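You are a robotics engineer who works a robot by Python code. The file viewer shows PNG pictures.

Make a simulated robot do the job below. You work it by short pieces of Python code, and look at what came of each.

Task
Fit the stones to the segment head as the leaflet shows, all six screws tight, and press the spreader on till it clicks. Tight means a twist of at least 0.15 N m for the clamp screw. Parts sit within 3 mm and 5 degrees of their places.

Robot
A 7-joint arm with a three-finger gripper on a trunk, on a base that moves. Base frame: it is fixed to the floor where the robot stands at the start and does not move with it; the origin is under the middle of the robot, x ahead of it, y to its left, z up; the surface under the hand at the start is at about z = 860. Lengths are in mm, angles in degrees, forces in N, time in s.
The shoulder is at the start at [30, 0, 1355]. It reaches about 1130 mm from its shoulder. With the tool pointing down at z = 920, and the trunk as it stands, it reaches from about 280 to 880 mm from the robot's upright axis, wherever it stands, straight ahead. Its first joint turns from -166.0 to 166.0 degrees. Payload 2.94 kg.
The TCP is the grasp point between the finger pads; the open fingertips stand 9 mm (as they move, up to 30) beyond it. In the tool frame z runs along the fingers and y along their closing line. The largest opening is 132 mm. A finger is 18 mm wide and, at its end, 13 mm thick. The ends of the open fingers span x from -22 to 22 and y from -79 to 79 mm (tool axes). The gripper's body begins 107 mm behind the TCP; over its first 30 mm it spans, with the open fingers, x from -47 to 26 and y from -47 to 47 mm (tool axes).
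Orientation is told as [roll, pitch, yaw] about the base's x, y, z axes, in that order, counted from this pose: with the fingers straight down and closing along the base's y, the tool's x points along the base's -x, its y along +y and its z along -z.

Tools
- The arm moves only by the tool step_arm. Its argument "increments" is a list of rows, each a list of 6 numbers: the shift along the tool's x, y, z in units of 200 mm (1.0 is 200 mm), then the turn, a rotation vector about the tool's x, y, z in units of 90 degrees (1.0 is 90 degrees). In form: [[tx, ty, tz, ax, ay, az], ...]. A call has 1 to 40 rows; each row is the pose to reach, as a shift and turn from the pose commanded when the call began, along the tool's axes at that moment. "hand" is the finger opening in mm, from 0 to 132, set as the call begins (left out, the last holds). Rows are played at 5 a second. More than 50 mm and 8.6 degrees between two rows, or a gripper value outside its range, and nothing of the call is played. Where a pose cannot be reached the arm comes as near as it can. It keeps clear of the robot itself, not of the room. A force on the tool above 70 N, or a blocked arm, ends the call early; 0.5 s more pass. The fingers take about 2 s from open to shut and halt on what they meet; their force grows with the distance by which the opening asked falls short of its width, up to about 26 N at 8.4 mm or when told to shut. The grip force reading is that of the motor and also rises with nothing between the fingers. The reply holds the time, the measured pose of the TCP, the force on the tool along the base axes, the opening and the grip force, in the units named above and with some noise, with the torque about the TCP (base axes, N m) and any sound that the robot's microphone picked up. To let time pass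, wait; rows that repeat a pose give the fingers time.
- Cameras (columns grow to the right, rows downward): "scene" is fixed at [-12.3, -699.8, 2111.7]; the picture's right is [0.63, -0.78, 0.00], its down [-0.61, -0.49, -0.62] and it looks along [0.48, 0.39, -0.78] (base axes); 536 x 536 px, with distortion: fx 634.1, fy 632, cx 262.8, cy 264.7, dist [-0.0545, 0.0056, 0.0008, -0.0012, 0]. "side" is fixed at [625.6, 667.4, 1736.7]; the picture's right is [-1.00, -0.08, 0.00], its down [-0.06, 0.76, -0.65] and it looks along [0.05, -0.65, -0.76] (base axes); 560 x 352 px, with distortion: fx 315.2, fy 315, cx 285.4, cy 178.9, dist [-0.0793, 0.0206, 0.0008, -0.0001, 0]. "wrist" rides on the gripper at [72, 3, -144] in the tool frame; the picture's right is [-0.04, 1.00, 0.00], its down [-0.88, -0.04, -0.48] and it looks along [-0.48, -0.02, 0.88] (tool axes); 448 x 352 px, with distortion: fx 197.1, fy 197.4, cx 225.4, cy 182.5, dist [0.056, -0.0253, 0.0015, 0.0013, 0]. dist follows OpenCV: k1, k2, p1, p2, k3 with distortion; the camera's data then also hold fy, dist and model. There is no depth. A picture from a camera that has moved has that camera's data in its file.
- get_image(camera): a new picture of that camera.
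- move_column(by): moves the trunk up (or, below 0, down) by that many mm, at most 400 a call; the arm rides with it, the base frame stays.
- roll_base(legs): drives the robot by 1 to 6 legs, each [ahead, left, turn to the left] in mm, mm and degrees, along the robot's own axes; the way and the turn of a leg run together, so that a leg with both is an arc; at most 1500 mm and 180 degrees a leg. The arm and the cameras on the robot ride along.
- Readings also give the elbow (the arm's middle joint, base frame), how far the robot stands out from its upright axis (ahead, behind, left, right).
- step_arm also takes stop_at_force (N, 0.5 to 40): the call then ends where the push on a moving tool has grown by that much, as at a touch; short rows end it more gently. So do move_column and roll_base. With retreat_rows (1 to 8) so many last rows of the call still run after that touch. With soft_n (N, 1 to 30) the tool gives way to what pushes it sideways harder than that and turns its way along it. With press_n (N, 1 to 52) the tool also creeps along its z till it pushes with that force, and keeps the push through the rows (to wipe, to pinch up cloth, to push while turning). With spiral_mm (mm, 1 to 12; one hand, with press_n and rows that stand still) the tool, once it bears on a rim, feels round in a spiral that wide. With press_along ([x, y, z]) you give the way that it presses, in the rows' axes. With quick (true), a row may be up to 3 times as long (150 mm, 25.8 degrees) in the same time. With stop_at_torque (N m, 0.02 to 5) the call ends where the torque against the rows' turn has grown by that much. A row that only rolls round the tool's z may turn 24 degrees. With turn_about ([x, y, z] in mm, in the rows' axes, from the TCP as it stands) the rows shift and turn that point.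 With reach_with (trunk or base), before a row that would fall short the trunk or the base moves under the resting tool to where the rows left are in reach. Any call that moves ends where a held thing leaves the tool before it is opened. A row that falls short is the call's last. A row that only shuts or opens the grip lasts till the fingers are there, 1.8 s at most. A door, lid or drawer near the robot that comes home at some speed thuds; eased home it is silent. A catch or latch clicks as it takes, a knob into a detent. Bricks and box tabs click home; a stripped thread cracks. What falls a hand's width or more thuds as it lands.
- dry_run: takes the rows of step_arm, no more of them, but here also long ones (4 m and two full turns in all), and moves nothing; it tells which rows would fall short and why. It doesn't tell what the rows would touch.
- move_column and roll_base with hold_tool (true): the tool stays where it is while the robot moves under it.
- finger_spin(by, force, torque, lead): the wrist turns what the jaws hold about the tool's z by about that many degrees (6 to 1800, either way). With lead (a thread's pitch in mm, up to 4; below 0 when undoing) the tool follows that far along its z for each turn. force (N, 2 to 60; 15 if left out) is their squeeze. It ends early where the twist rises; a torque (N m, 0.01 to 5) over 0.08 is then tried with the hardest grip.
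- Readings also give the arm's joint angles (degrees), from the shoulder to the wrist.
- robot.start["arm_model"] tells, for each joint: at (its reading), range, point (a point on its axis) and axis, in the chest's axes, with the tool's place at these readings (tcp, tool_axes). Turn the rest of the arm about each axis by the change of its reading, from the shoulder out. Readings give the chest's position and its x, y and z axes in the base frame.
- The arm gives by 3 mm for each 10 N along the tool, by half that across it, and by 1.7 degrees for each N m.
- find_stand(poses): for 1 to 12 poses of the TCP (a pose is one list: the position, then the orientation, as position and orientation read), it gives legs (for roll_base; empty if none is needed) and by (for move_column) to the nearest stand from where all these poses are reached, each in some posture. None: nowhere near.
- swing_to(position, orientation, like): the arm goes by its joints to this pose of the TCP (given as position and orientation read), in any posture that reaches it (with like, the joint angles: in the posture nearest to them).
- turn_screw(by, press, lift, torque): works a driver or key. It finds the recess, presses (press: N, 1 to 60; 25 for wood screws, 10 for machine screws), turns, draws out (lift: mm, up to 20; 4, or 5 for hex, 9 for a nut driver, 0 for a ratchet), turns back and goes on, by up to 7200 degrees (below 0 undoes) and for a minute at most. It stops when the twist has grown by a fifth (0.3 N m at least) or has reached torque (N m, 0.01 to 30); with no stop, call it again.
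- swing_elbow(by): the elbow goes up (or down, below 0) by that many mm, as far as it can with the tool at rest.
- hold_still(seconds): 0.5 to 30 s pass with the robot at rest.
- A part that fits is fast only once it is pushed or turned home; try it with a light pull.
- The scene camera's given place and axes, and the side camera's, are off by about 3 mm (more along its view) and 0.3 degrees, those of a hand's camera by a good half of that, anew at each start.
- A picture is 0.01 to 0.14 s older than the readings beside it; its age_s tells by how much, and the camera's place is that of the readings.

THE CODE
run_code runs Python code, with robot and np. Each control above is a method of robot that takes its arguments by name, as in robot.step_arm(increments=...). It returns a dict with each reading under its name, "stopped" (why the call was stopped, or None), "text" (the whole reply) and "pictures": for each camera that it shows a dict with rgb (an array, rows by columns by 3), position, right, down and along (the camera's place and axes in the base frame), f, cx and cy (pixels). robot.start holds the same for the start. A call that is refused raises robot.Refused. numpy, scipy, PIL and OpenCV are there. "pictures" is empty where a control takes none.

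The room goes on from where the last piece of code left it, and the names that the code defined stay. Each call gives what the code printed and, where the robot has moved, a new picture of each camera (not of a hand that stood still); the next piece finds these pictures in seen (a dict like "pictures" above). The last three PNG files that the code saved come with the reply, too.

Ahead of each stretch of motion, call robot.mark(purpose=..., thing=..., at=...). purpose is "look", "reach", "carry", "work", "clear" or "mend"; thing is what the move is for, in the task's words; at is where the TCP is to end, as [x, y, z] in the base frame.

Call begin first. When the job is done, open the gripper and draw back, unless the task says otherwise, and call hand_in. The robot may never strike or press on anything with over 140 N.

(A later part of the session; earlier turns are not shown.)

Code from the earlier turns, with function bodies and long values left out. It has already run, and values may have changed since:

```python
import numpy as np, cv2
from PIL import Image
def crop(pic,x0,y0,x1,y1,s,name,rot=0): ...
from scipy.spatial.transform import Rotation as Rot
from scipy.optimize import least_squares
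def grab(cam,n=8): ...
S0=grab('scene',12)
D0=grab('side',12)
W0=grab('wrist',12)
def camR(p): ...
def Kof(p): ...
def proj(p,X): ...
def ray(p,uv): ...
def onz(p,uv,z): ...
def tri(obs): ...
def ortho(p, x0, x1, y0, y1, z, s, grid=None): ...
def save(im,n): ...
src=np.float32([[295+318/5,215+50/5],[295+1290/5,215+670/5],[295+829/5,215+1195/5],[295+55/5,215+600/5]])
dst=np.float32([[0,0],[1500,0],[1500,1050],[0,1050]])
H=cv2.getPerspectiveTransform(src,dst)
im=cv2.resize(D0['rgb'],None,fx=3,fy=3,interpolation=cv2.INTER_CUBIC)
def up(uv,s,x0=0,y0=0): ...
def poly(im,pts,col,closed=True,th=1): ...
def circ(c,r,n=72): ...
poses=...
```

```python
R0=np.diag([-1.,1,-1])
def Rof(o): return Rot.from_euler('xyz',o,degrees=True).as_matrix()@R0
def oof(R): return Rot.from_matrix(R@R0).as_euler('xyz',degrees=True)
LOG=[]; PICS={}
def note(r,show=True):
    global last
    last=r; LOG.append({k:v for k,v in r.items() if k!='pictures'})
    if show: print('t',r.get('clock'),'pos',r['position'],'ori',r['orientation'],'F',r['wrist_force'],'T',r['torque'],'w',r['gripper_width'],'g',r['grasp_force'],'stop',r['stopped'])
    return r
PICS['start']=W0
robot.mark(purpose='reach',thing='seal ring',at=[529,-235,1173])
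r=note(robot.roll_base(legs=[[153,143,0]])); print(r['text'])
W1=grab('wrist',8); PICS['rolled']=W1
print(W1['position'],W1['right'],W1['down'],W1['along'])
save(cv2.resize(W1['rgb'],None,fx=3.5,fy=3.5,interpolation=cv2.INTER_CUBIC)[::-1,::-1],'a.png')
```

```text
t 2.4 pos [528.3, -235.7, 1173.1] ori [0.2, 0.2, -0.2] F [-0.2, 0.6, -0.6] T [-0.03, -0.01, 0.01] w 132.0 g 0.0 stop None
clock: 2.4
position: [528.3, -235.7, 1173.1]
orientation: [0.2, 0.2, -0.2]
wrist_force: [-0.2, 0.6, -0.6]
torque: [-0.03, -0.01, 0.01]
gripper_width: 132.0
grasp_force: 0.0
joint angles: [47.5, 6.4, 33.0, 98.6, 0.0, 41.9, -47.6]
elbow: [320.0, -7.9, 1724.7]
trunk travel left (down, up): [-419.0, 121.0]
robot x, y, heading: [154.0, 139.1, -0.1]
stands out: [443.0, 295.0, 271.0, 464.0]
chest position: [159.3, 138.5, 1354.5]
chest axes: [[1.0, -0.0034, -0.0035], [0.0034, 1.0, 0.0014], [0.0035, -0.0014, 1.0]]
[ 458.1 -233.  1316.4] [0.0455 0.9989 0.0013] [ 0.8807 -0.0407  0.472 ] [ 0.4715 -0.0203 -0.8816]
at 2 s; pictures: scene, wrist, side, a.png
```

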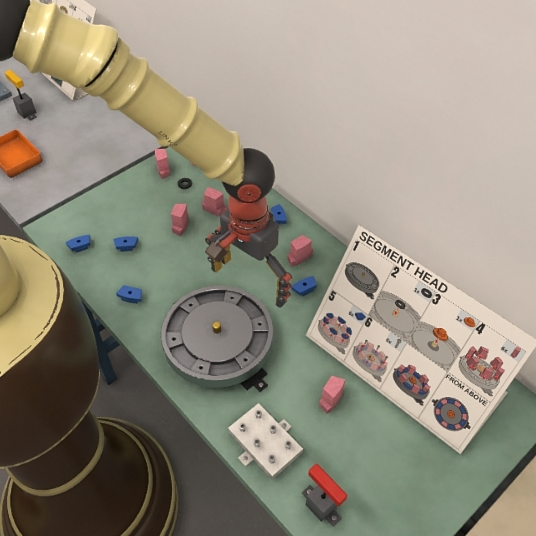

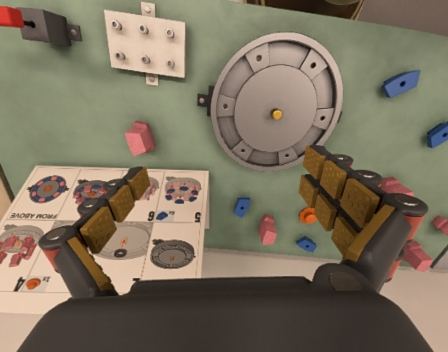

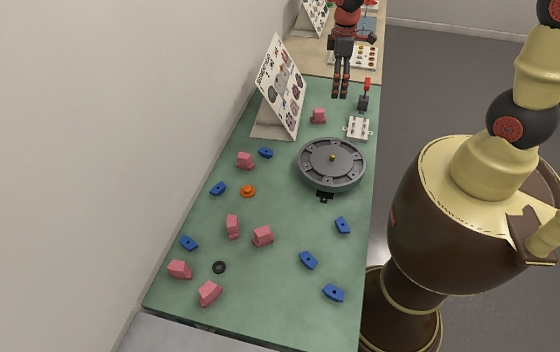

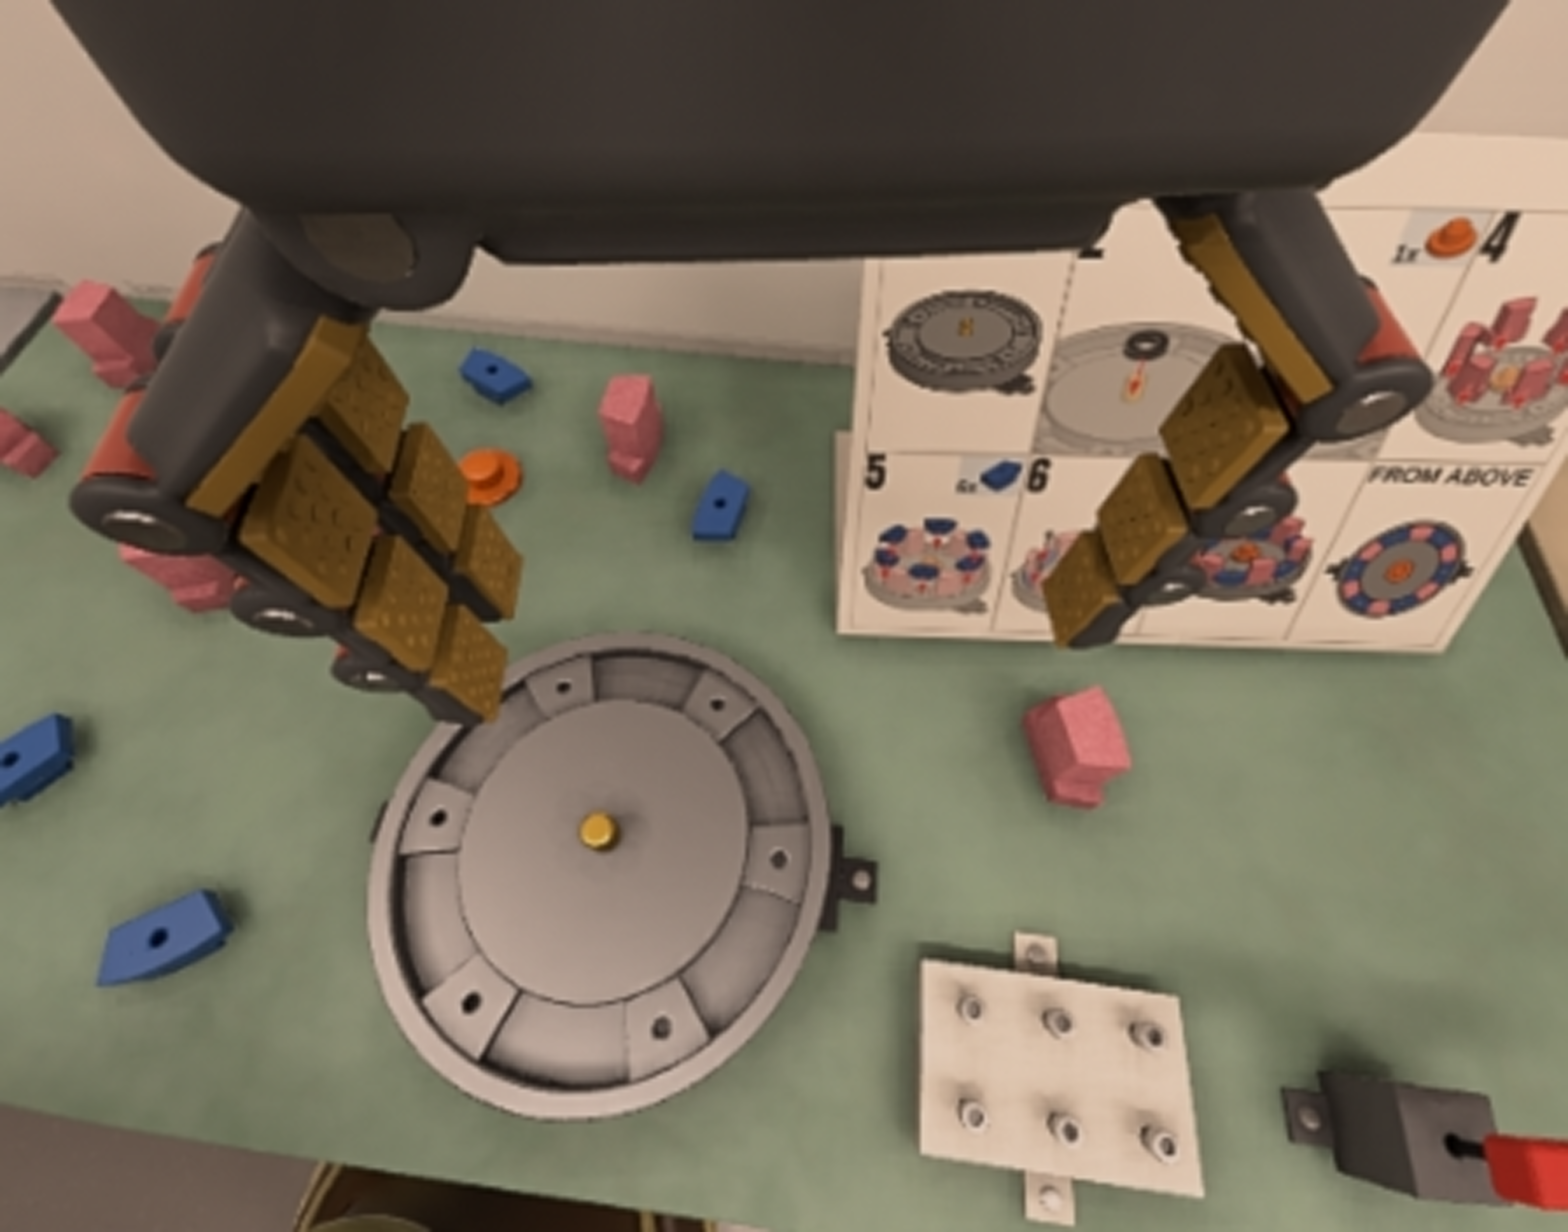

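```python
S1=grab('scene',12); D1=grab('side',12); PICS['S1']=S1; PICS['D1']=D1
def gray(p):
    a=p['f32'] if 'f32' in p else p['rgb'].astype(np.float32)
    return a.mean(2)
def darkblob(p,uv,r=3.0,ch=None,it=6):
    g=gray(p) if ch is None else (p['f32'] if 'f32' in p else p['rgb'].astype(np.float32))[...,ch]
    uv=np.array(uv,float)
    for i in range(it):
        R=int(np.ceil(r+2)); x0=int(round(uv[0]))-R; y0=int(round(uv[1]))-R
        w=g[y0:y0+2*R+1,x0:x0+2*R+1]; Y,X=np.mgrid[y0:y0+2*R+1,x0:x0+2*R+1]
        d=np.hypot(X-uv[0],Y-uv[1]); m=np.clip(r+0.5-d,0,1)
        bg=np.median(w[(d>r-0.7)&(d<r+0.7)]); mn=w[d<r].min()
        wt=np.clip(bg-0.2*(bg-mn)-w,0,None)*m
        uv=np.array([(wt*X).sum(),(wt*Y).sum()])/wt.sum()
    return uv
def w1px(x,y): return np.array([(1567-x+0.5)/3.5-0.5,(1231-y+0.5)/3.5-0.5])
hw=[w1px(*q) for q in [(563,687),(438,817),(472,1001),(661,1026),(779,859),(717,705)]]
hw=[darkblob(W1,q,4) for q in hw]
for z in [895,900,905,910]:
    X=onz(W1,np.array(hw),z); c=X.mean(0); print(z,c.round(1),np.linalg.norm(X-c,axis=1).round(1),np.degrees(np.arctan2(X[:,1]-c[1],X[:,0]-c[0])).round(1))
save(np.hstack([ortho(p,370,670,-290,10,905,2.6,50) for p in (W1,S1)]),'a.png')
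save(np.hstack([ortho(p,370,670,-290,10,905,2.6,50) for p in (W0,D1)]),'b.png')
```

```text
895 [ 526.6 -137.5  895. ] [99.7 99.5 99.7 99.7 99.8 99.8] [  20.5   80.5  140.4 -159.7  -99.5  -39.5]
900 [ 525.8 -138.6  900. ] [98.5 98.3 98.5 98.5 98.6 98.6] [  20.5   80.5  140.4 -159.7  -99.5  -39.5]
905 [ 525.  -139.7  905. ] [97.4 97.1 97.4 97.3 97.4 97.4] [  20.5   80.5  140.4 -159.7  -99.5  -39.5]
910 [ 524.2 -140.9  910. ] [96.2 95.9 96.2 96.2 96.3 96.2] [  20.5   80.5  140.4 -159.7  -99.5  -39.5]
at 2 s; pictures: a.png, b.png
```

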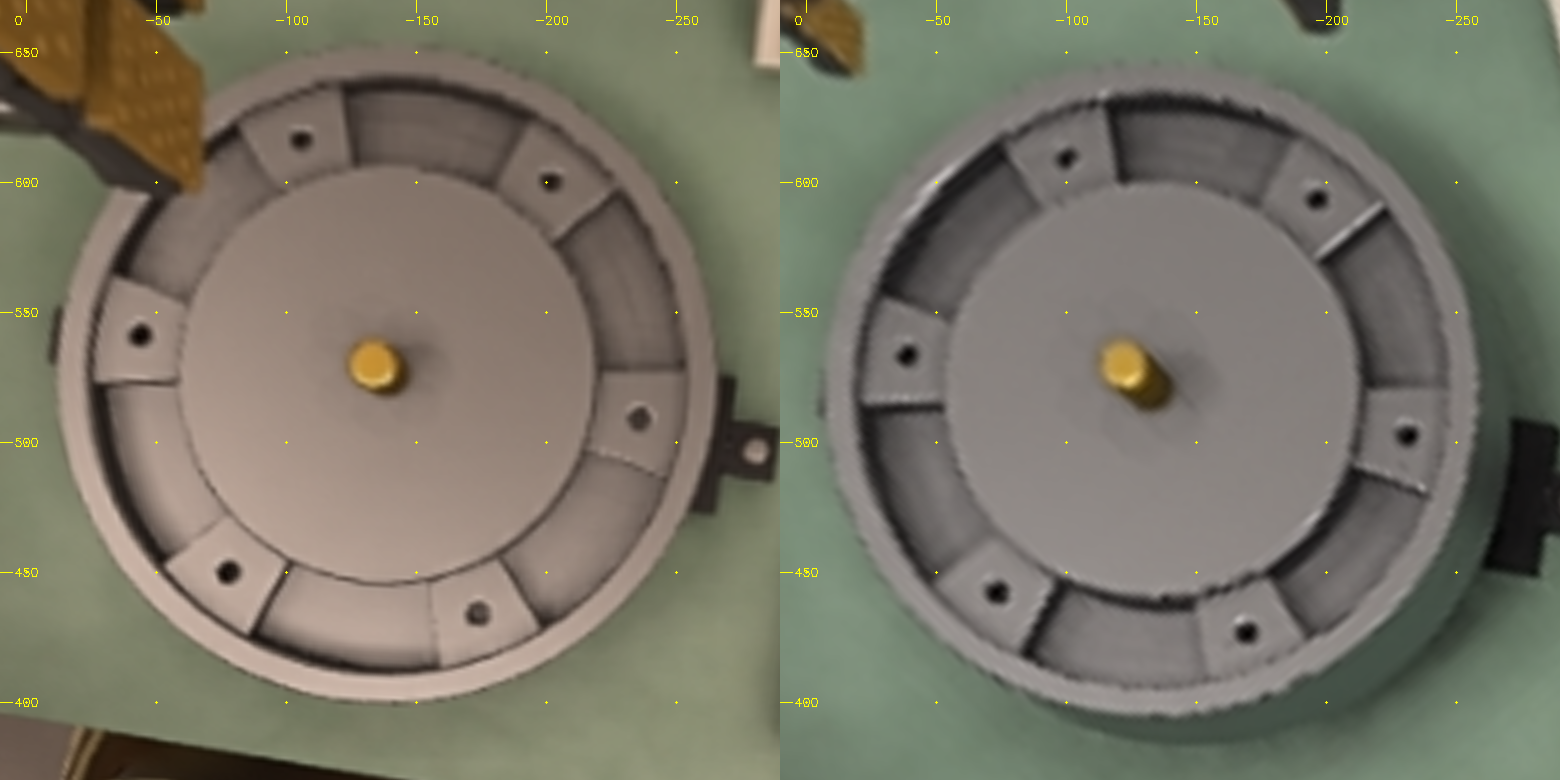

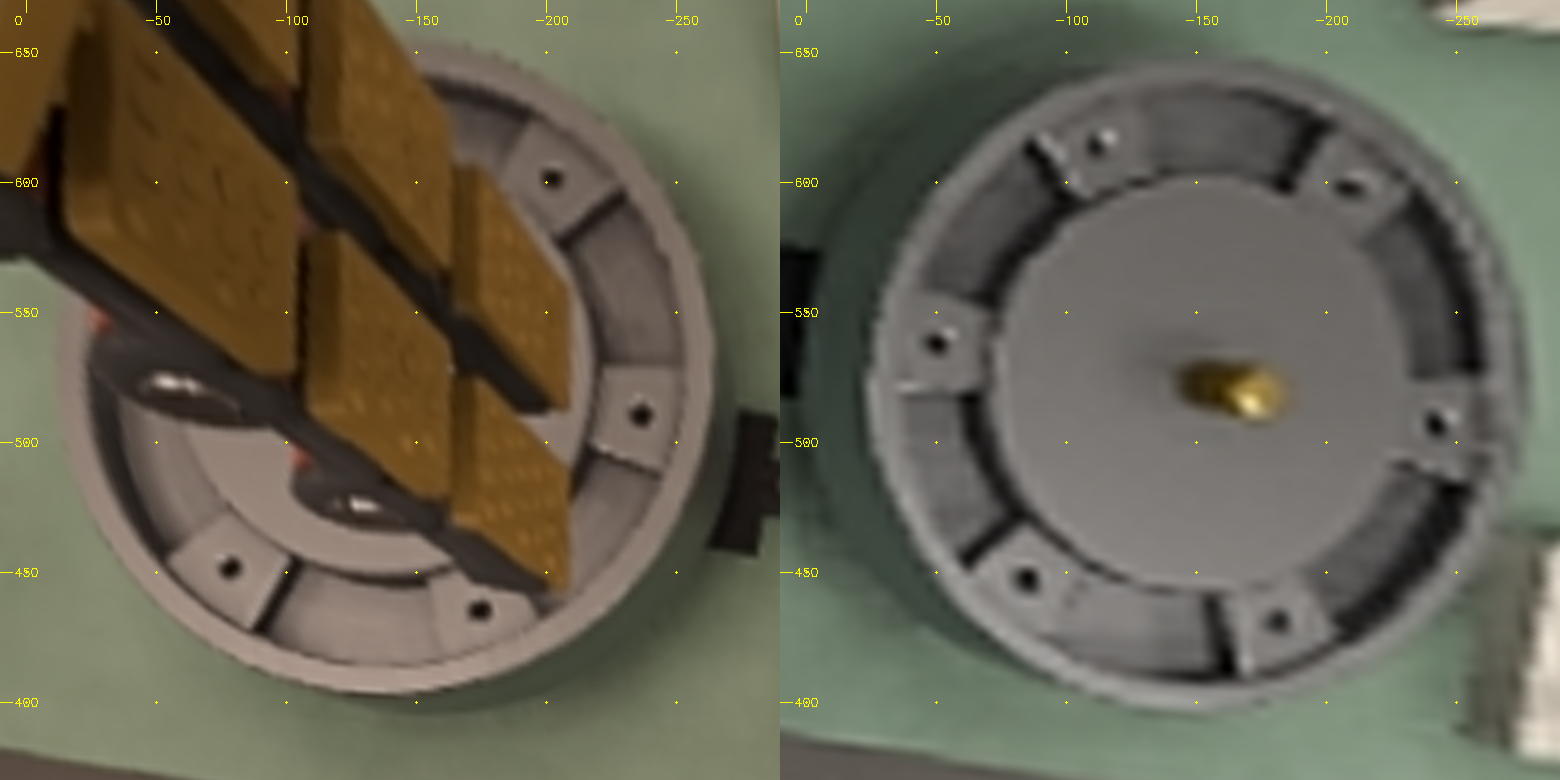

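```python
MOUNT_R=np.array([[-0.04,1.0,0.0],[-0.88,-0.04,-0.48],[-0.48,-0.02,0.88]])
def corr(p,d):
    # d: 3 shift in camera axes, 3 rotation (deg) in camera axes
    q=dict(p); R=camR(p)
    q['position']=p['position']+R.T@d[:3]
    R2=Rot.from_rotvec(np.radians(d[3:])).as_matrix().T@R
    q['right'],q['down'],q['along']=R2
    return q
OBS=[]  # (picname, kind, pointname, uv, sigma)
KIND={'start':'w','rolled':'w','S1':'s','D1':'d'}
def hole(k,c=(525,-139.7),r=97.3,a0=20.5,z=905): 
    a=np.radians(a0+60*k); return np.array([c[0]+r*np.cos(a),c[1]+r*np.sin(a),z])
def addobs(name,pt,guess,r,sig=0.15,ch=None):
    uv=darkblob(PICS[name],guess,r,ch); OBS.append((name,pt,uv,sig)); return uv
for k in range(6): addobs('rolled',f'H{k}',proj(W1,hole(k)),4)
for k in [2,3,4,5]: addobs('start',f'H{k}',proj(W0,hole(k)),3.5)
for k in range(6): addobs('S1',f'H{k}',proj(S1,hole(k)+[-7,5,0]),3.3)
for k in [1,2,3]: addobs('D1',f'H{k}',proj(D1,hole(k)+[-2.5,-8,0]),2.3,0.25)
for k in [0,4,5]: addobs('D1',f'H{k}',proj(D1,hole(k)+[-2.5,-8,0]),2.3,0.5)
CL_side=[(776,-222),(926,-24),(973,202),(485,97),(593,228),(516,324)]
CL_scene=[(777,-189),(925,9),(971,233),(487,126),(595,257),(517,352)]
for k in range(6):
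    addobs('D1',f'C{k}',proj(D1,[*CL_side[k],860]),2.6,ch=2)
    if k!=2 or True: addobs('S1',f'C{k}',proj(S0,[*CL_scene[k],860]),2.8,ch=2)
for k,q in [(0,(720,503)),(1,(492,370)),(3,(158,937))]: addobs('rolled',f'C{k}',w1px(*q),3 if k<3 else 4,ch=2)
addobs('start','C0',[447-638/4,309-248/4],2.6,ch=2); addobs('start','C3',[447-30/4,309-615/4],3.3,ch=2)
for o in OBS: print(o[0],o[1],o[2].round(2))
```

```text
rolled H0 [286.51 155.05]
rolled H1 [322.16 117.68]
rolled H2 [312.86  64.87]
rolled H3 [258.64  57.45]
rolled H4 [224.9 105.8]
rolled H5 [242.52 150.09]
start H2 [368.26 146.2 ]
start H3 [322.88 140.92]
start H4 [288.77 174.19]
start H5 [298.74 206.37]
S1 H0 [231.58 297.47]
S1 H1 [190.19 304.55]
S1 H2 [173.43 338.59]
S1 H3 [200.44 367.32]
S1 H4 [245.05 359.32]
S1 H5 [259.23 323.73]
D1 H1 [327.24 180.2 ]
D1 H2 [352.81 174.3 ]
D1 H3 [355.58 155.26]
D1 H0 [306.06 166.  ]
D1 H4 [334.9 143. ]
D1 H5 [311.28 147.57]
D1 C0 [265.68 151.45]
S1 C0 [304.29 283.68]
D1 C1 [217.55 187.35]
S1 C1 [278.54 212.66]
D1 C2 [187.65 241.73]
S1 C2 [227.83 170.11]
D1 C3 [342.24 224.13]
S1 C3 [129.52 292.09]
D1 C4 [307.91 258.61]
S1 C4 [124.82 240.72]
D1 C5 [333.93 291.52]
S1 C5 [ 78.18 240.74]
rolled C0 [241.74 207.64]
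rolled C1 [306.87 245.79]
rolled C3 [402.2  83.4]
start C0 [288.03 247.46]
start C3 [439.91 155.35]
at 2 s; pictures: none, as the robot has not moved
```

```python
FREE={}  # name -> initial xyz, free points
def bundle(verbose=True,pose_sig=(0.25,0.04)):
    global CAL,PTS,HEAD,PERPIC
    wn=sorted({o[0] for o in OBS if KIND.get(o[0],'w')=='w'})
    cn=sorted({o[1] for o in OBS if o[1][0]=='C'}); fn=sorted({o[1] for o in OBS if o[1] in FREE})
    c0={f'C{k}':(np.array(CL_side[k])+CL_scene[k])/2 for k in range(6)}
    x0=np.r_[np.zeros(18),[525,-139.7,97.3,20.5,905],880,np.concatenate([c0[c] for c in cn]),np.concatenate([FREE[f] for f in fn]) if fn else [],np.zeros(6*len(wn))]
    def unpack(x):
        cal={'w':x[0:6],'s':x[6:12],'d':x[12:18]}; h=x[18:23]; zc=x[23]; i=24; pts={}
        for k in range(6): pts[f'H{k}']=hole(k,h[:2],h[2],h[3],h[4])
        for c in cn: pts[c]=np.r_[x[i:i+2],zc]; i+=2
        for f in fn: pts[f]=x[i:i+3]; i+=3
        pp={n:x[i+6*j:i+6*j+6] for j,n in enumerate(wn)}
        return cal,h,pts,pp
    byp={}
    for o in OBS: byp.setdefault(o[0],[]).append(o)
    def res(x,raw=False):
        cal,h,pts,pp=unpack(x); out=[]; rr={}
        for n,os in byp.items():
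            k=KIND.get(n,'w'); d=cal[k]+(pp[n] if k=='w' else 0)
            q=corr(PICS[n],d); e=proj(q,np.array([pts[o[1]] for o in os]))-np.array([o[2] for o in os])
            rr[n]=[(o[1],ee.round(2).tolist()) for o,ee in zip(os,e)]
            out.append((e/np.array([o[3] for o in os])[:,None]).ravel())
        if raw: return rr
        out.append(cal['w']/[1.7,1.7,2.5,.17,.17,.17]); out.append(cal['s']/[3,3,6,.3,.3,.3]); out.append(cal['d']/[3,3,6,.3,.3,.3])
        for n in wn: out.append(pp[n]/([pose_sig[0]]*3+[pose_sig[1]]*3))
        return np.concatenate(out)
    s=least_squares(res,x0,loss='soft_l1',f_scale=2.0)
    CAL,HEAD,PTS,PERPIC=unpack(s.x)
    sd=np.sqrt(np.diag(np.linalg.inv(s.jac.T@s.jac)))
    print('cost',round(s.cost,1),'n',len(s.fun)); print({k:v.round(2).tolist() for k,v in CAL.items()}); print('sd w',sd[:6].round(2)); print('head',HEAD.round(2),'sd',sd[18:23].round(2))
    if verbose:
        for k,v in PTS.items(): print(k,v.round(1))
        for n,v in res(s.x,True).items(): print(n,v)
        for n,v in PERPIC.items(): print(n,v.round(2))
def cw(p): return corr(p,CAL['w'])
def cs(p): return corr(p,CAL['s'])
def cd(p): return corr(p,CAL['d'])
bundle()
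```

```text
cost 33.8 n 108
{'w': [0.34, 0.16, -2.5, -0.12, 0.14, -0.17], 's': [3.1, 1.38, 3.55, 0.19, 0.18, 0.13], 'd': [0.17, 2.19, 0.98, 0.03, -0.08, 0.15]}
sd w [1.52 1.5  2.41 0.09 0.1  0.1 ]
head [ 524.56 -139.32   97.08   20.66  908.78] sd [1.89 1.73 0.25 0.11 2.61]
H0 [ 615.4 -105.1  908.8]
H1 [540.3 -43.5 908.8]
H2 [449.5 -77.8 908.8]
H3 [ 433.7 -173.6  908.8]
H4 [ 508.8 -235.1  908.8]
H5 [ 599.6 -200.9  908.8]
C0 [ 773.5 -200.2  878.4]
C1 [920.7  -5.8 878.4]
C2 [966.4 212.6 878.4]
C3 [489.3 111.6 878.4]
C4 [595.2 240.1 878.4]
C5 [519.8 334.1 878.4]
rolled [('H0', [-0.07, -0.02]), ('H1', [0.09, 0.02]), ('H2', [0.01, -0.02]), ('H3', [-0.16, 0.05]), ('H4', [0.01, -0.01]), ('H5', [-0.04, -0.06]), ('C0', [0.16, 0.01]), ('C1', [-0.06, 0.03]), ('C3', [0.03, 0.06])]
start [('H2', [0.08, -0.07]), ('H3', [0.06, -0.02]), ('H4', [0.04, 0.03]), ('H5', [-0.1, -0.05]), ('C0', [0.05, 0.07]), ('C3', [-0.07, -0.01])]
S1 [('H0', [-0.02, 0.17]), ('H1', [-0.09, -0.01]), ('H2', [0.0, -0.08]), ('H3', [0.14, -0.08]), ('H4', [-0.02, -0.03]), ('H5', [0.01, -0.03]), ('C0', [0.02, 0.13]), ('C1', [0.02, 0.21]), ('C2', [-0.08, -1.58]), ('C3', [-0.03, -0.02]), ('C4', [0.03, 0.11]), ('C5', [0.03, 0.01])]
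D1 [('H1', [-0.21, 0.05]), ('H2', [0.06, 0.05]), ('H3', [-0.05, 0.05]), ('H0', [-0.16, -0.01]), ('H4', [-0.05, -0.11]), ('H5', [-0.29, 0.18]), ('C0', [-0.02, -0.27]), ('C1', [-0.1, 0.33]), ('C2', [0.15, -0.25]), ('C3', [0.11, 0.0]), ('C4', [-0.05, 0.09]), ('C5', [0.01, 0.02])]
rolled [-0.09  0.09  0.03 -0.02 -0.01  0.  ]
start [ 0.1  -0.09 -0.06  0.01  0.02 -0.01]
at 2 s; pictures: none, as the robot has not moved
```

```python
OBS[:]=[o for o in OBS if not(o[0]=='S1' and o[1]=='C2')]
print(addobs('S1','C2',proj(S0,[971,233,860])+[0,-1.2],2.0,ch=2))
bundle(False)
def tile(ims,nc):
    ims=list(ims)
    while len(ims)%nc: ims.append(np.zeros_like(ims[0]))
    return np.vstack([np.hstack(ims[i:i+nc]) for i in range(0,len(ims),nc)])
def oc(p,c,z,h=40,s=5,g=10):
    im=ortho(p,c[0]-h,c[0]+h,c[1]-h,c[1]+h,z,s)
    n=im.shape[0]
    for d in np.arange(-h,h+1,g):
        for e in np.arange(-h,h+1,g):
            cv2.circle(im,(int(round((h+d)*s)),int(round((h+e)*s))),2 if (d==0 and e==0) else 1,(255,255,0),-1)
    cv2.putText(im,f'{c[0]:.1f},{c[1]:.1f},{z:.1f}',(3,12),0,0.45,(255,255,255),1)
    return im
def o2w(c,px,h=40,s=5): return np.array([c[0]+h-px[1]/s,c[1]+h-px[0]/s])
save(tile([oc(p,c,z) for c,z in [((852,277),866),((813,-10),884),((524.5,-139.3),935)] for p in (cs(S1),cd(D1),cw(W1))],3),'a.png')
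ST0=[(572,-422),(852,-140),(835,148),(728,175),(857,367),(970,308)]
save(tile([oc(p,c,924,45,4) for p in (cs(S1),cd(D1)) for c in ST0[:3]]+[oc(p,c,924,45,4) for p in (cs(S1),cd(D1)) for c in ST0[3:]],3),'b.png')
```

```text
[228.87529453 168.91999795]
cost 24.7 n 108
{'w': [0.61, 0.0, -1.75, -0.13, 0.14, -0.17], 's': [3.37, 1.32, 3.98, 0.19, 0.17, 0.13], 'd': [0.42, 0.87, -0.3, -0.07, -0.12, 0.24]}
sd w [1.54 1.49 2.29 0.09 0.1  0.1 ]
head [ 524.87 -138.98   97.12   20.66  907.85] sd [1.87 1.74 0.25 0.12 2.5 ]
at 2 s; pictures: a.png, b.png
```

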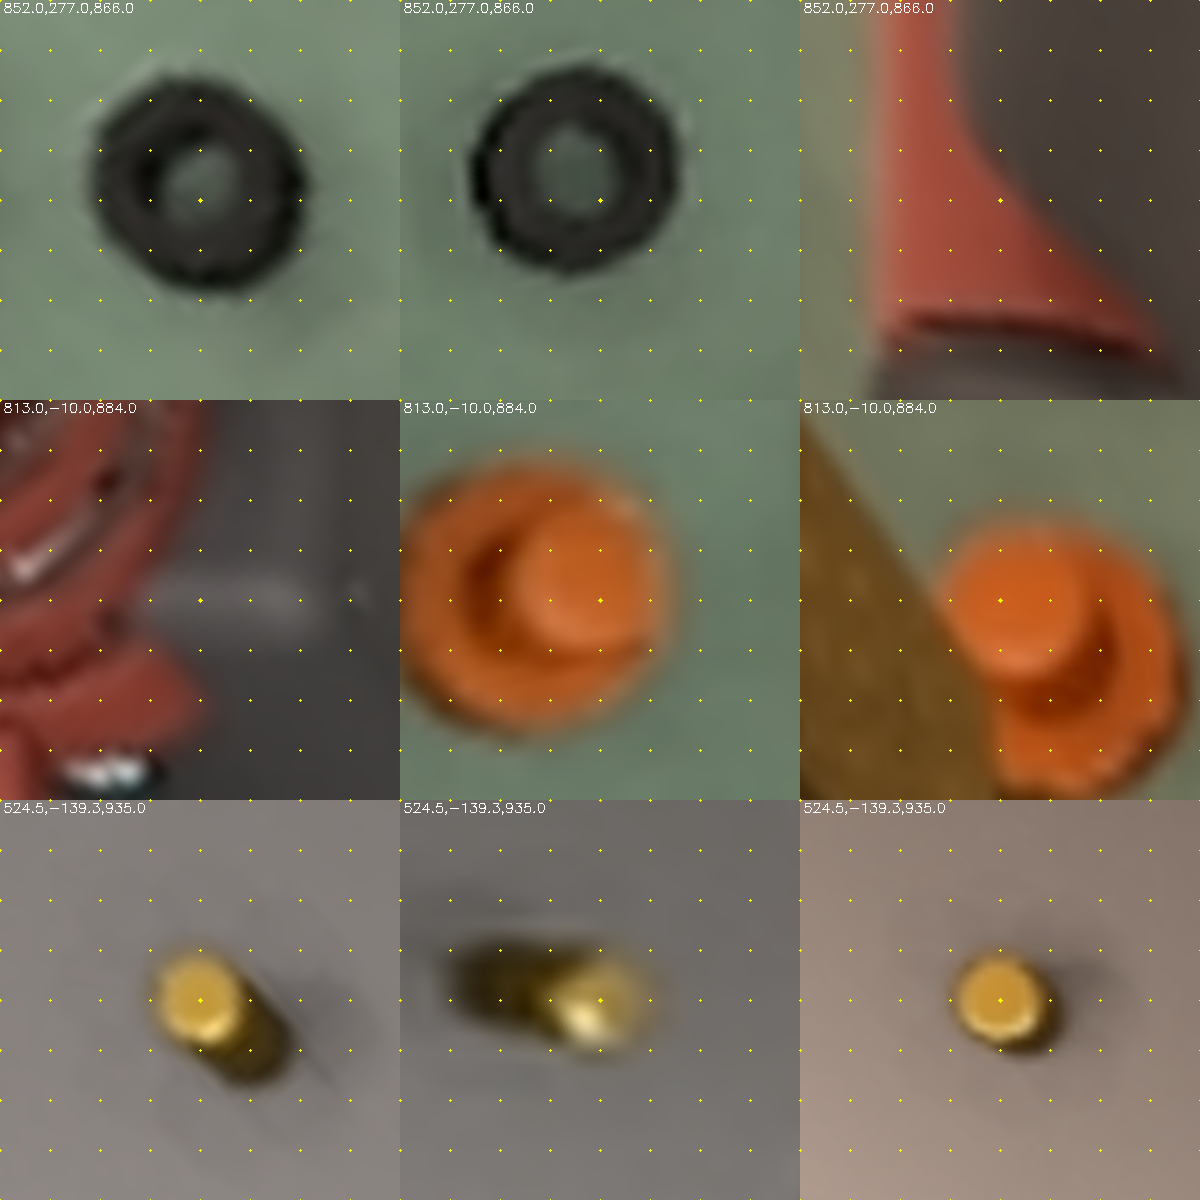

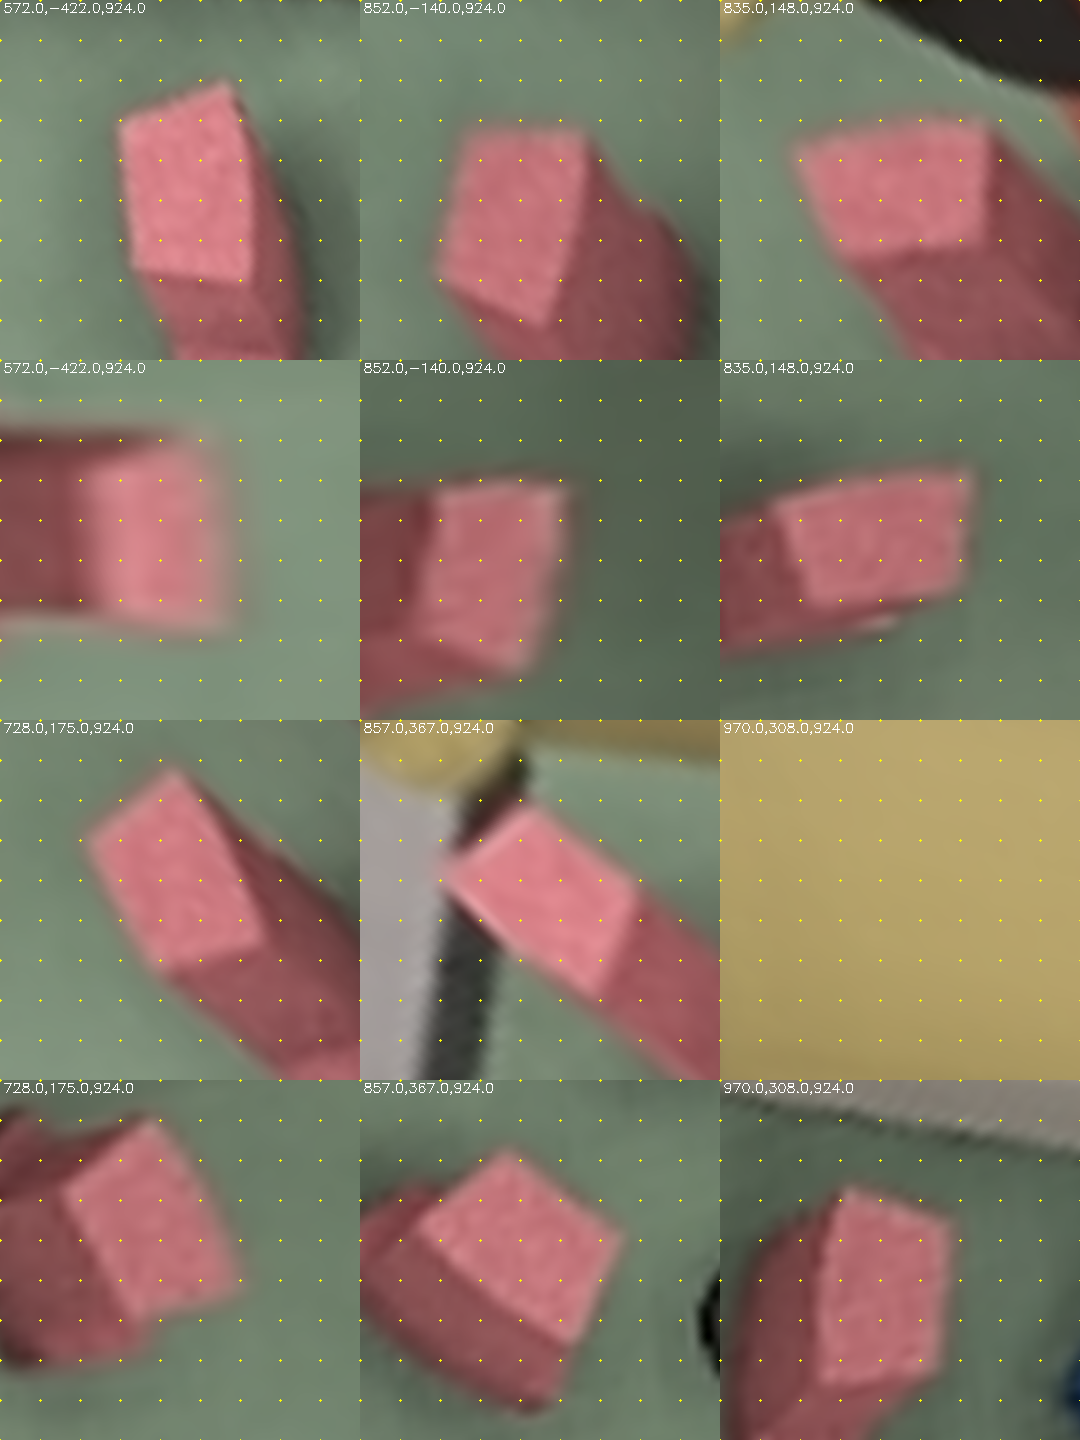

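```python
CMD={'p':np.array(last['position'],float),'R':Rof([0,0,-0.2])}
def rounded(pts,rad):
    pts=[np.array(p,float) for p in pts]; out=[pts[0]]
    for i in range(1,len(pts)-1):
        a,b,c=pts[i-1],pts[i],pts[i+1]; la=np.linalg.norm(b-a); lc=np.linalg.norm(c-b)
        if la<1e-6 or lc<1e-6: continue
        r=rad[i-1] if np.ndim(rad) else rad
        ra=min(r,la*(0.5 if i>1 else 0.9)); rc=min(r,lc*(0.5 if i<len(pts)-2 else 0.9))
        p0=b+(a-b)/la*ra; p2=b+(c-b)/lc*rc
        for t in np.linspace(0,1,15): out.append((1-t)**2*p0+2*t*(1-t)*b+t*t*p2)
    out.append(pts[-1]); return np.array(out)
def plan(way,R1=None,dyaw=None,v=46,w=8.2,rad=60,span=(0,1),acc=16,p0=None,Rs=None,nmin=1):
    p0=CMD['p'] if p0 is None else p0; Rs=CMD['R'] if Rs is None else Rs
    P=rounded([p0]+list(way),rad); s=np.r_[0,np.cumsum(np.linalg.norm(np.diff(P,axis=0),axis=1))]; L=s[-1]
    R1=Rs if R1 is None else R1
    if dyaw is None: dyaw=(oof(R1)[2]-oof(Rs)[2]+180)%360-180
    Rz=lambda a: Rot.from_euler('z',a,degrees=True).as_matrix()
    rest=Rot.from_matrix((Rz(dyaw)@Rs).T@R1).as_rotvec(); ang=np.hypot(dyaw,np.degrees(np.linalg.norm(rest)))
    u=np.linspace(0,1,801); f=np.clip((u-span[0])/(span[1]-span[0]),0,1)
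    k=np.ones(81)/81; f=np.convolve(np.r_[-f[40:0:-1],f,2-f[-2:-42:-1]],k,'valid')
    du=u[1]; ds=np.maximum(L*du/v,ang*np.diff(f)/w)   # rows needed at full pace
    tau=np.r_[0,np.cumsum(ds)]; T=tau[-1]; a=acc/v
    if T<1e-9: return [(P[-1],R1)]
    tt=T+1/a if T>1/a else 2*np.sqrt(T/a); n=max(nmin,int(np.ceil(tt-0.3)))
    if n<tt-1e-9 and T>1/a: n+=1
    vp=min(1,np.sqrt(T*a)); ta=vp/a; out=[]
    for i in range(1,n+1):
        t=i/n*tt
        x=0.5*a*t*t if t<ta else (T-0.5*a*(tt-t)**2 if t>tt-ta else 0.5*a*ta*ta+vp*(t-ta))
        ui=np.interp(x,tau,u); fi=np.interp(ui,u,f)
        if i==n: ui=fi=1
        p=np.array([np.interp(ui*L,s,P[:,j]) for j in range(3)])
        out.append((p,Rz(dyaw*fi)@Rs@Rot.from_rotvec(rest*fi).as_matrix()))
    return out
def rows_of(poses):
    rows=[];prev=np.zeros(3)
    for p,R in poses:
        rv=Rot.from_matrix(CMD['R'].T@R).as_rotvec(); n=np.linalg.norm(rv)
        if n>1e-6:
            alt=rv*(1-2*np.pi/n)
            if np.linalg.norm(alt-prev)<np.linalg.norm(rv-prev): rv=alt
        prev=rv
        rows.append([float(x) for x in np.r_[CMD['R'].T@(p-CMD['p'])/200,np.degrees(rv)/90]])
    return rows
def play(poses,show=True,**kw):
    r=None
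    for i in range(0,len(poses),40):
        ch=poses[i:i+40]
        r=note(robot.step_arm(increments=rows_of(ch),**kw),show)
        CMD['p'],CMD['R']=ch[-1][0].copy(),ch[-1][1].copy()
        if r['stopped']: break
    return r
def dry(poses):
    r=robot.dry_run(increments=rows_of(poses[:40])); return r['text']
def show(p,name='a.png',s=3.5): save(np.ascontiguousarray(cv2.resize(p['rgb'],None,fx=s,fy=s,interpolation=cv2.INTER_CUBIC)[::-1,::-1]),name)
PAIRS=[]
def snap(name,n=6):
    p=grab('wrist',n); p['tcp']=np.array(last['position']); p['ori']=np.array(last['orientation']); p['w']=last['gripper_width']; p['cmd']=(CMD['p'].copy(),CMD['R'].copy())
    PICS[name]=p; PAIRS.append(name); return p
ps=plan([[850,270,1040],[857,280,965]],Rof([0,0,70]),rad=70,span=(0,0.85))
print(len(ps),dry(ps))
robot.mark(purpose='reach',thing='seal ring',at=[857,280,890])
r=play(ps,hand=58); print(r['text'])
W=snap('ring_above'); show(W); print(W['position'],W['right'],W['down'],W['along'])
```

```text
18 every row is in reach
t 7.0 pos [853.3, 281.7, 968.2] ori [0.0, -0.2, 69.9] F [-0.1, -0.2, -0.3] T [-0.01, -0.02, -0.01] w 57.7 g 0.1 stop None
clock: 7.0
position: [853.3, 281.7, 968.2]
orientation: [0.0, -0.2, 69.9]
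wrist_force: [-0.1, -0.2, -0.3]
torque: [-0.01, -0.02, -0.01]
gripper_width: 57.7
grasp_force: 0.1
joint angles: [-11.9, 44.3, 30.2, 66.2, 0.2, 38.9, -58.3]
elbow: [558.9, 219.6, 1533.8]
joints allow a turn about the tool's z of: [230.0, -110.0]
trunk travel left (down, up): [-419.0, 121.0]
robot x, y, heading: [153.8, 139.0, -0.1]
stands out: [759.0, 295.0, 278.0, 270.0]
chest position: [162.9, 145.2, 1353.8]
chest axes: [[1.0, -0.0035, -0.0061], [0.0035, 1.0, -0.0021], [0.0061, 0.0021, 1.0]]
[ 827.   213.6 1110.9] [-9.231e-01  3.845e-01  1.000e-04] [0.3378 0.8111 0.4775] [ 0.1834  0.4408 -0.8787]
at 7 s; pictures: scene, wrist, side, a.png
```

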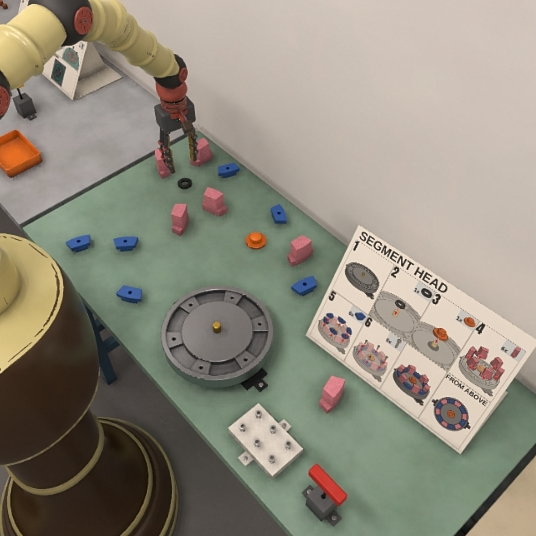

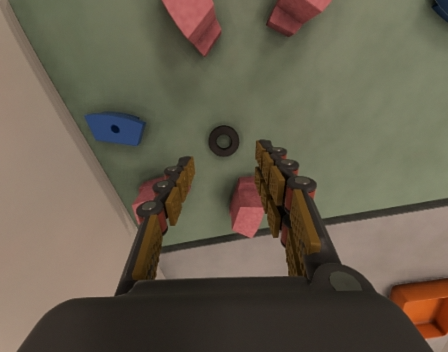

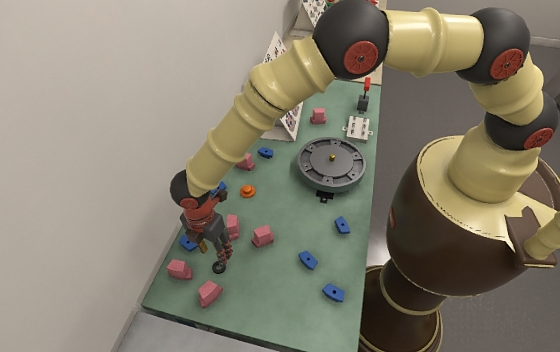

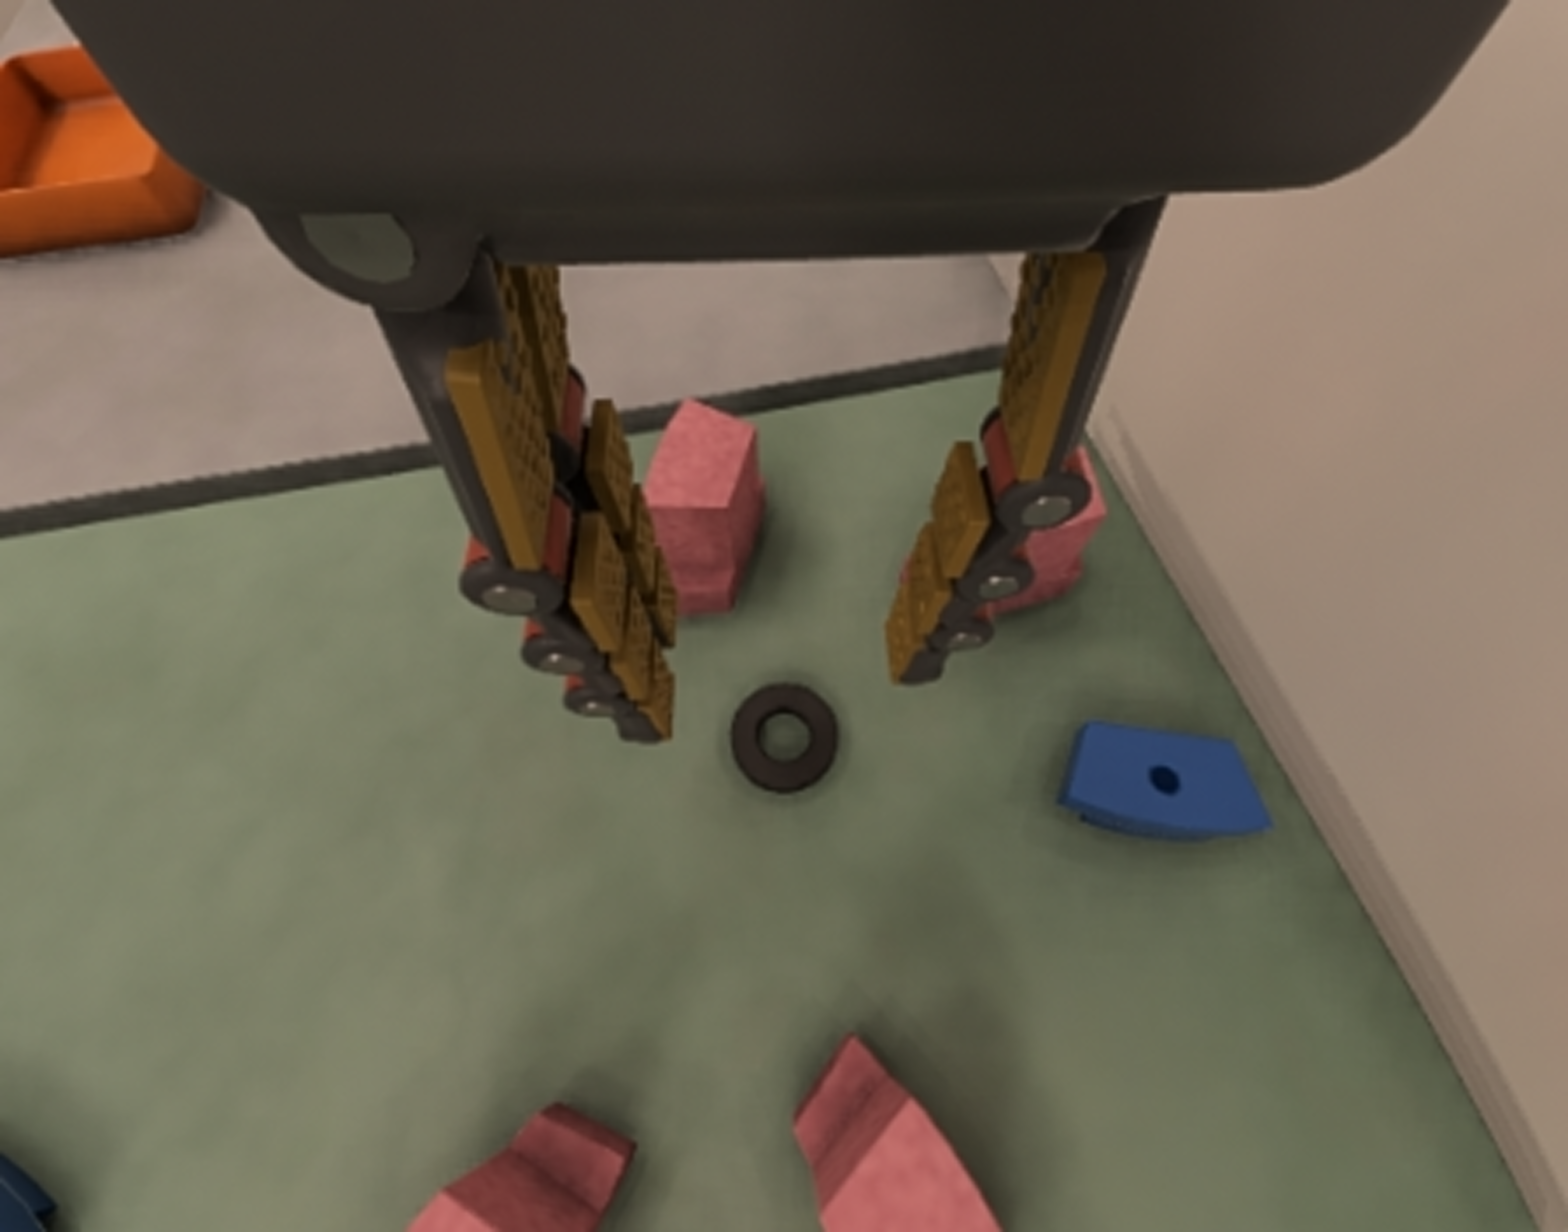

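```python
def tool_of(p): return p['tcp'],Rof(p['ori'])
for n,(t,o) in {'start':([374.0,-375.4,1172.7],[0.2,0.1,0.0]),'rolled':([528.3,-235.7,1173.1],[0.2,0.2,-0.2])}.items():
    PICS[n]['tcp']=np.array(t); PICS[n]['ori']=np.array(o)
PAIRS[:0]=['start','rolled']
def mount(pr=True):
    global MP,MR
    a=[];b=[]
    for n in PAIRS:
        p=PICS[n]; t,R=tool_of(p); a.append(R.T@(p['position']-t)); b.append(Rot.from_matrix(camR(p)@R))
    MP=np.mean(a,0); MR=Rot.concatenate(b).mean().as_matrix()
    if pr:
        for n,x,y in zip(PAIRS,a,b): print(n,x.round(2),np.degrees((Rot.from_matrix(MR).inv()*y).as_rotvec()).round(2))
        print(MP.round(2),MR.round(4).tolist())
mount()
def toolcam(p=None):
    q=dict(W if p is None else p); q['position']=MP.copy(); q['right'],q['down'],q['along']=MR; return corr(q,CAL['w'])
def onx(q,uv,x):
    d=ray(q,uv); return q['position']+d*(x-q['position'][0])/d[0]
q=toolcam()
print('tips58',onx(q,w1px(671,739),22).round(1),onx(q,w1px(893,683),9).round(1))
print('joints58',[onx(q,w1px(*u),22).round(1) for u in [(510,598),(556,660),(592,706)]],[onx(q,w1px(*u),9).round(1) for u in [(1046,508),(999,582),(962,636)]])
print('tips132',onx(q,w1px(497,718),22).round(1),onx(q,w1px(1058,644),9).round(1))
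print('joints132',[onx(q,w1px(*u),22).round(1) for u in [(130,520),(277,615),(372,678)]],[onx(q,w1px(*u),9).round(1) for u in [(1368,403),(1252,514),(1172,586)]])
addobs('ring_above','C2',w1px(1164,779),5.5,ch=2)
def maskcentroid(p,z,c,h,fn,s=4):
    im=ortho(p,c[0]-h,c[0]+h,c[1]-h,c[1]+h,z,s).astype(float); m=fn(im).astype(np.uint8)
    cn,_=cv2.findContours(m,cv2.RETR_EXTERNAL,cv2.CHAIN_APPROX_NONE); cn=max(cn,key=cv2.contourArea); M=cv2.moments(cn)
    return np.r_[o2w(c,(M['m10']/M['m00'],M['m01']/M['m00']),h,s),z],np.sqrt(M['m00']/np.pi)/s
FREE['ring']=np.array([857,280,863.])
for n,f in [('ring_above',cw),('S1',cs),('D1',cd)]:
    p=f(PICS[n]); X,rr=maskcentroid(p,863,(857,280),28,lambda im:im[...,1]<85); print(n,X.round(1),round(rr,1)); OBS.append((n,'ring',proj(p,X),0.2))
bundle()
save(oc(cw(W),PTS['ring'],866,40,10),'a.png')
```

```text
start [  70.55    1.9  -142.97] [-0.06  0.09 -0.02]
rolled [  70.71    2.95 -143.04] [-0.03 -0.02  0.06]
ring_above [  72.49    1.29 -142.95] [ 0.09 -0.07 -0.04]
[  71.25    2.05 -142.99] [[-0.0431, 0.9991, 0.0015], [-0.8789, -0.0372, -0.4755], [-0.475, -0.0218, 0.8797]]
tips58 [22.  26.5 21.6] [  9.  -29.9  23.4]
joints58 [array([ 22. ,  40.4, -53. ]), array([ 22. ,  40.2, -29.3]), array([22. , 39.6, -4.4])] [array([  9. , -43. , -53.1]), array([  9. , -42.4, -28.9]), array([  9. , -41.1,  -4.5])]
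tips132 [22.  61.   0.7] [  9.  -64.7   1.8]
joints132 [array([ 22. ,  76.6, -75. ]), array([ 22. ,  75.3, -50. ]), array([ 22. ,  74.5, -24.3])] [array([  9. , -77.8, -74.4]), array([  9. , -78. , -49.1]), array([  9. , -77.3, -24.8])]
ring_above [857.7 281.1 863. ] 22.0
S1 [856.5 279.1 863. ] 21.7
D1 [858.4 280.8 863. ] 21.2
cost 34.2 n 122
{'w': [0.85, -0.96, -2.74, -0.1, 0.1, -0.23], 's': [2.68, 0.74, 1.24, 0.13, 0.16, 0.08], 'd': [0.25, 2.25, -2.55, -0.07, -0.07, 0.09]}
sd w [1.17 1.26 2.08 0.08 0.09 0.1 ]
head [ 523.53 -138.77   97.3    20.7   907.19] sd [1.01 1.   0.22 0.11 2.52]
H0 [ 614.6 -104.4  907.2]
H1 [539.3 -42.7 907.2]
H2 [448.2 -77.1 907.2]
H3 [ 432.5 -173.2  907.2]
H4 [ 507.8 -234.8  907.2]
H5 [ 598.8 -200.4  907.2]
C0 [ 773.5 -199.5  876.2]
C1 [920.9  -4.5 876.2]
C2 [967.5 215.  876.2]
C3 [488.  112.9 876.2]
C4 [594.2 241.8 876.2]
C5 [518.4 336.  876.2]
ring [857.8 281.2 859. ]
rolled [('H0', [-0.06, -0.03]), ('H1', [0.1, 0.02]), ('H2', [0.01, -0.01]), ('H3', [-0.16, 0.08]), ('H4', [0.03, -0.01]), ('H5', [-0.02, -0.07]), ('C0', [0.22, -0.02]), ('C1', [-0.03, 0.02]), ('C3', [-0.02, 0.07])]
start [('H2', [0.09, -0.06]), ('H3', [0.02, -0.03]), ('H4', [0.0, 0.02]), ('H5', [-0.11, -0.04]), ('C0', [0.04, 0.07]), ('C3', [-0.04, -0.04])]
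S1 [('H0', [-0.02, 0.15]), ('H1', [-0.09, -0.03]), ('H2', [-0.0, -0.09]), ('H3', [0.13, -0.07]), ('H4', [-0.04, -0.01]), ('H5', [0.0, -0.02]), ('C0', [0.07, 0.13]), ('C1', [0.07, 0.14]), ('C3', [-0.04, -0.01]), ('C4', [0.04, 0.08]), ('C5', [-0.0, -0.02]), ('C2', [-0.99, -0.76]), ('ring', [0.43, 0.14])]
D1 [('H1', [-0.17, 0.01]), ('H2', [0.06, 0.03]), ('H3', [-0.05, 0.02]), ('H0', [-0.09, -0.07]), ('H4', [-0.02, -0.15]), ('H5', [-0.23, 0.13]), ('C0', [-0.01, -0.25]), ('C1', [-0.02, 0.35]), ('C2', [-0.01, -0.14]), ('C3', [0.07, 0.06]), ('C4', [-0.02, 0.09]), ('C5', [0.01, -0.01]), ('ring', [0.11, -0.1])]
ring_above [('C2', [-0.04, -0.08]), ('ring', [0.09, 0.17])]
ring_above [-0.01  0.01 -0.07 -0.   -0.01  0.01]
rolled [-0.01  0.1   0.11 -0.03  0.   -0.  ]
start [ 0.03 -0.13 -0.06  0.02  0.01 -0.02]
at 7 s; pictures: a.png
```

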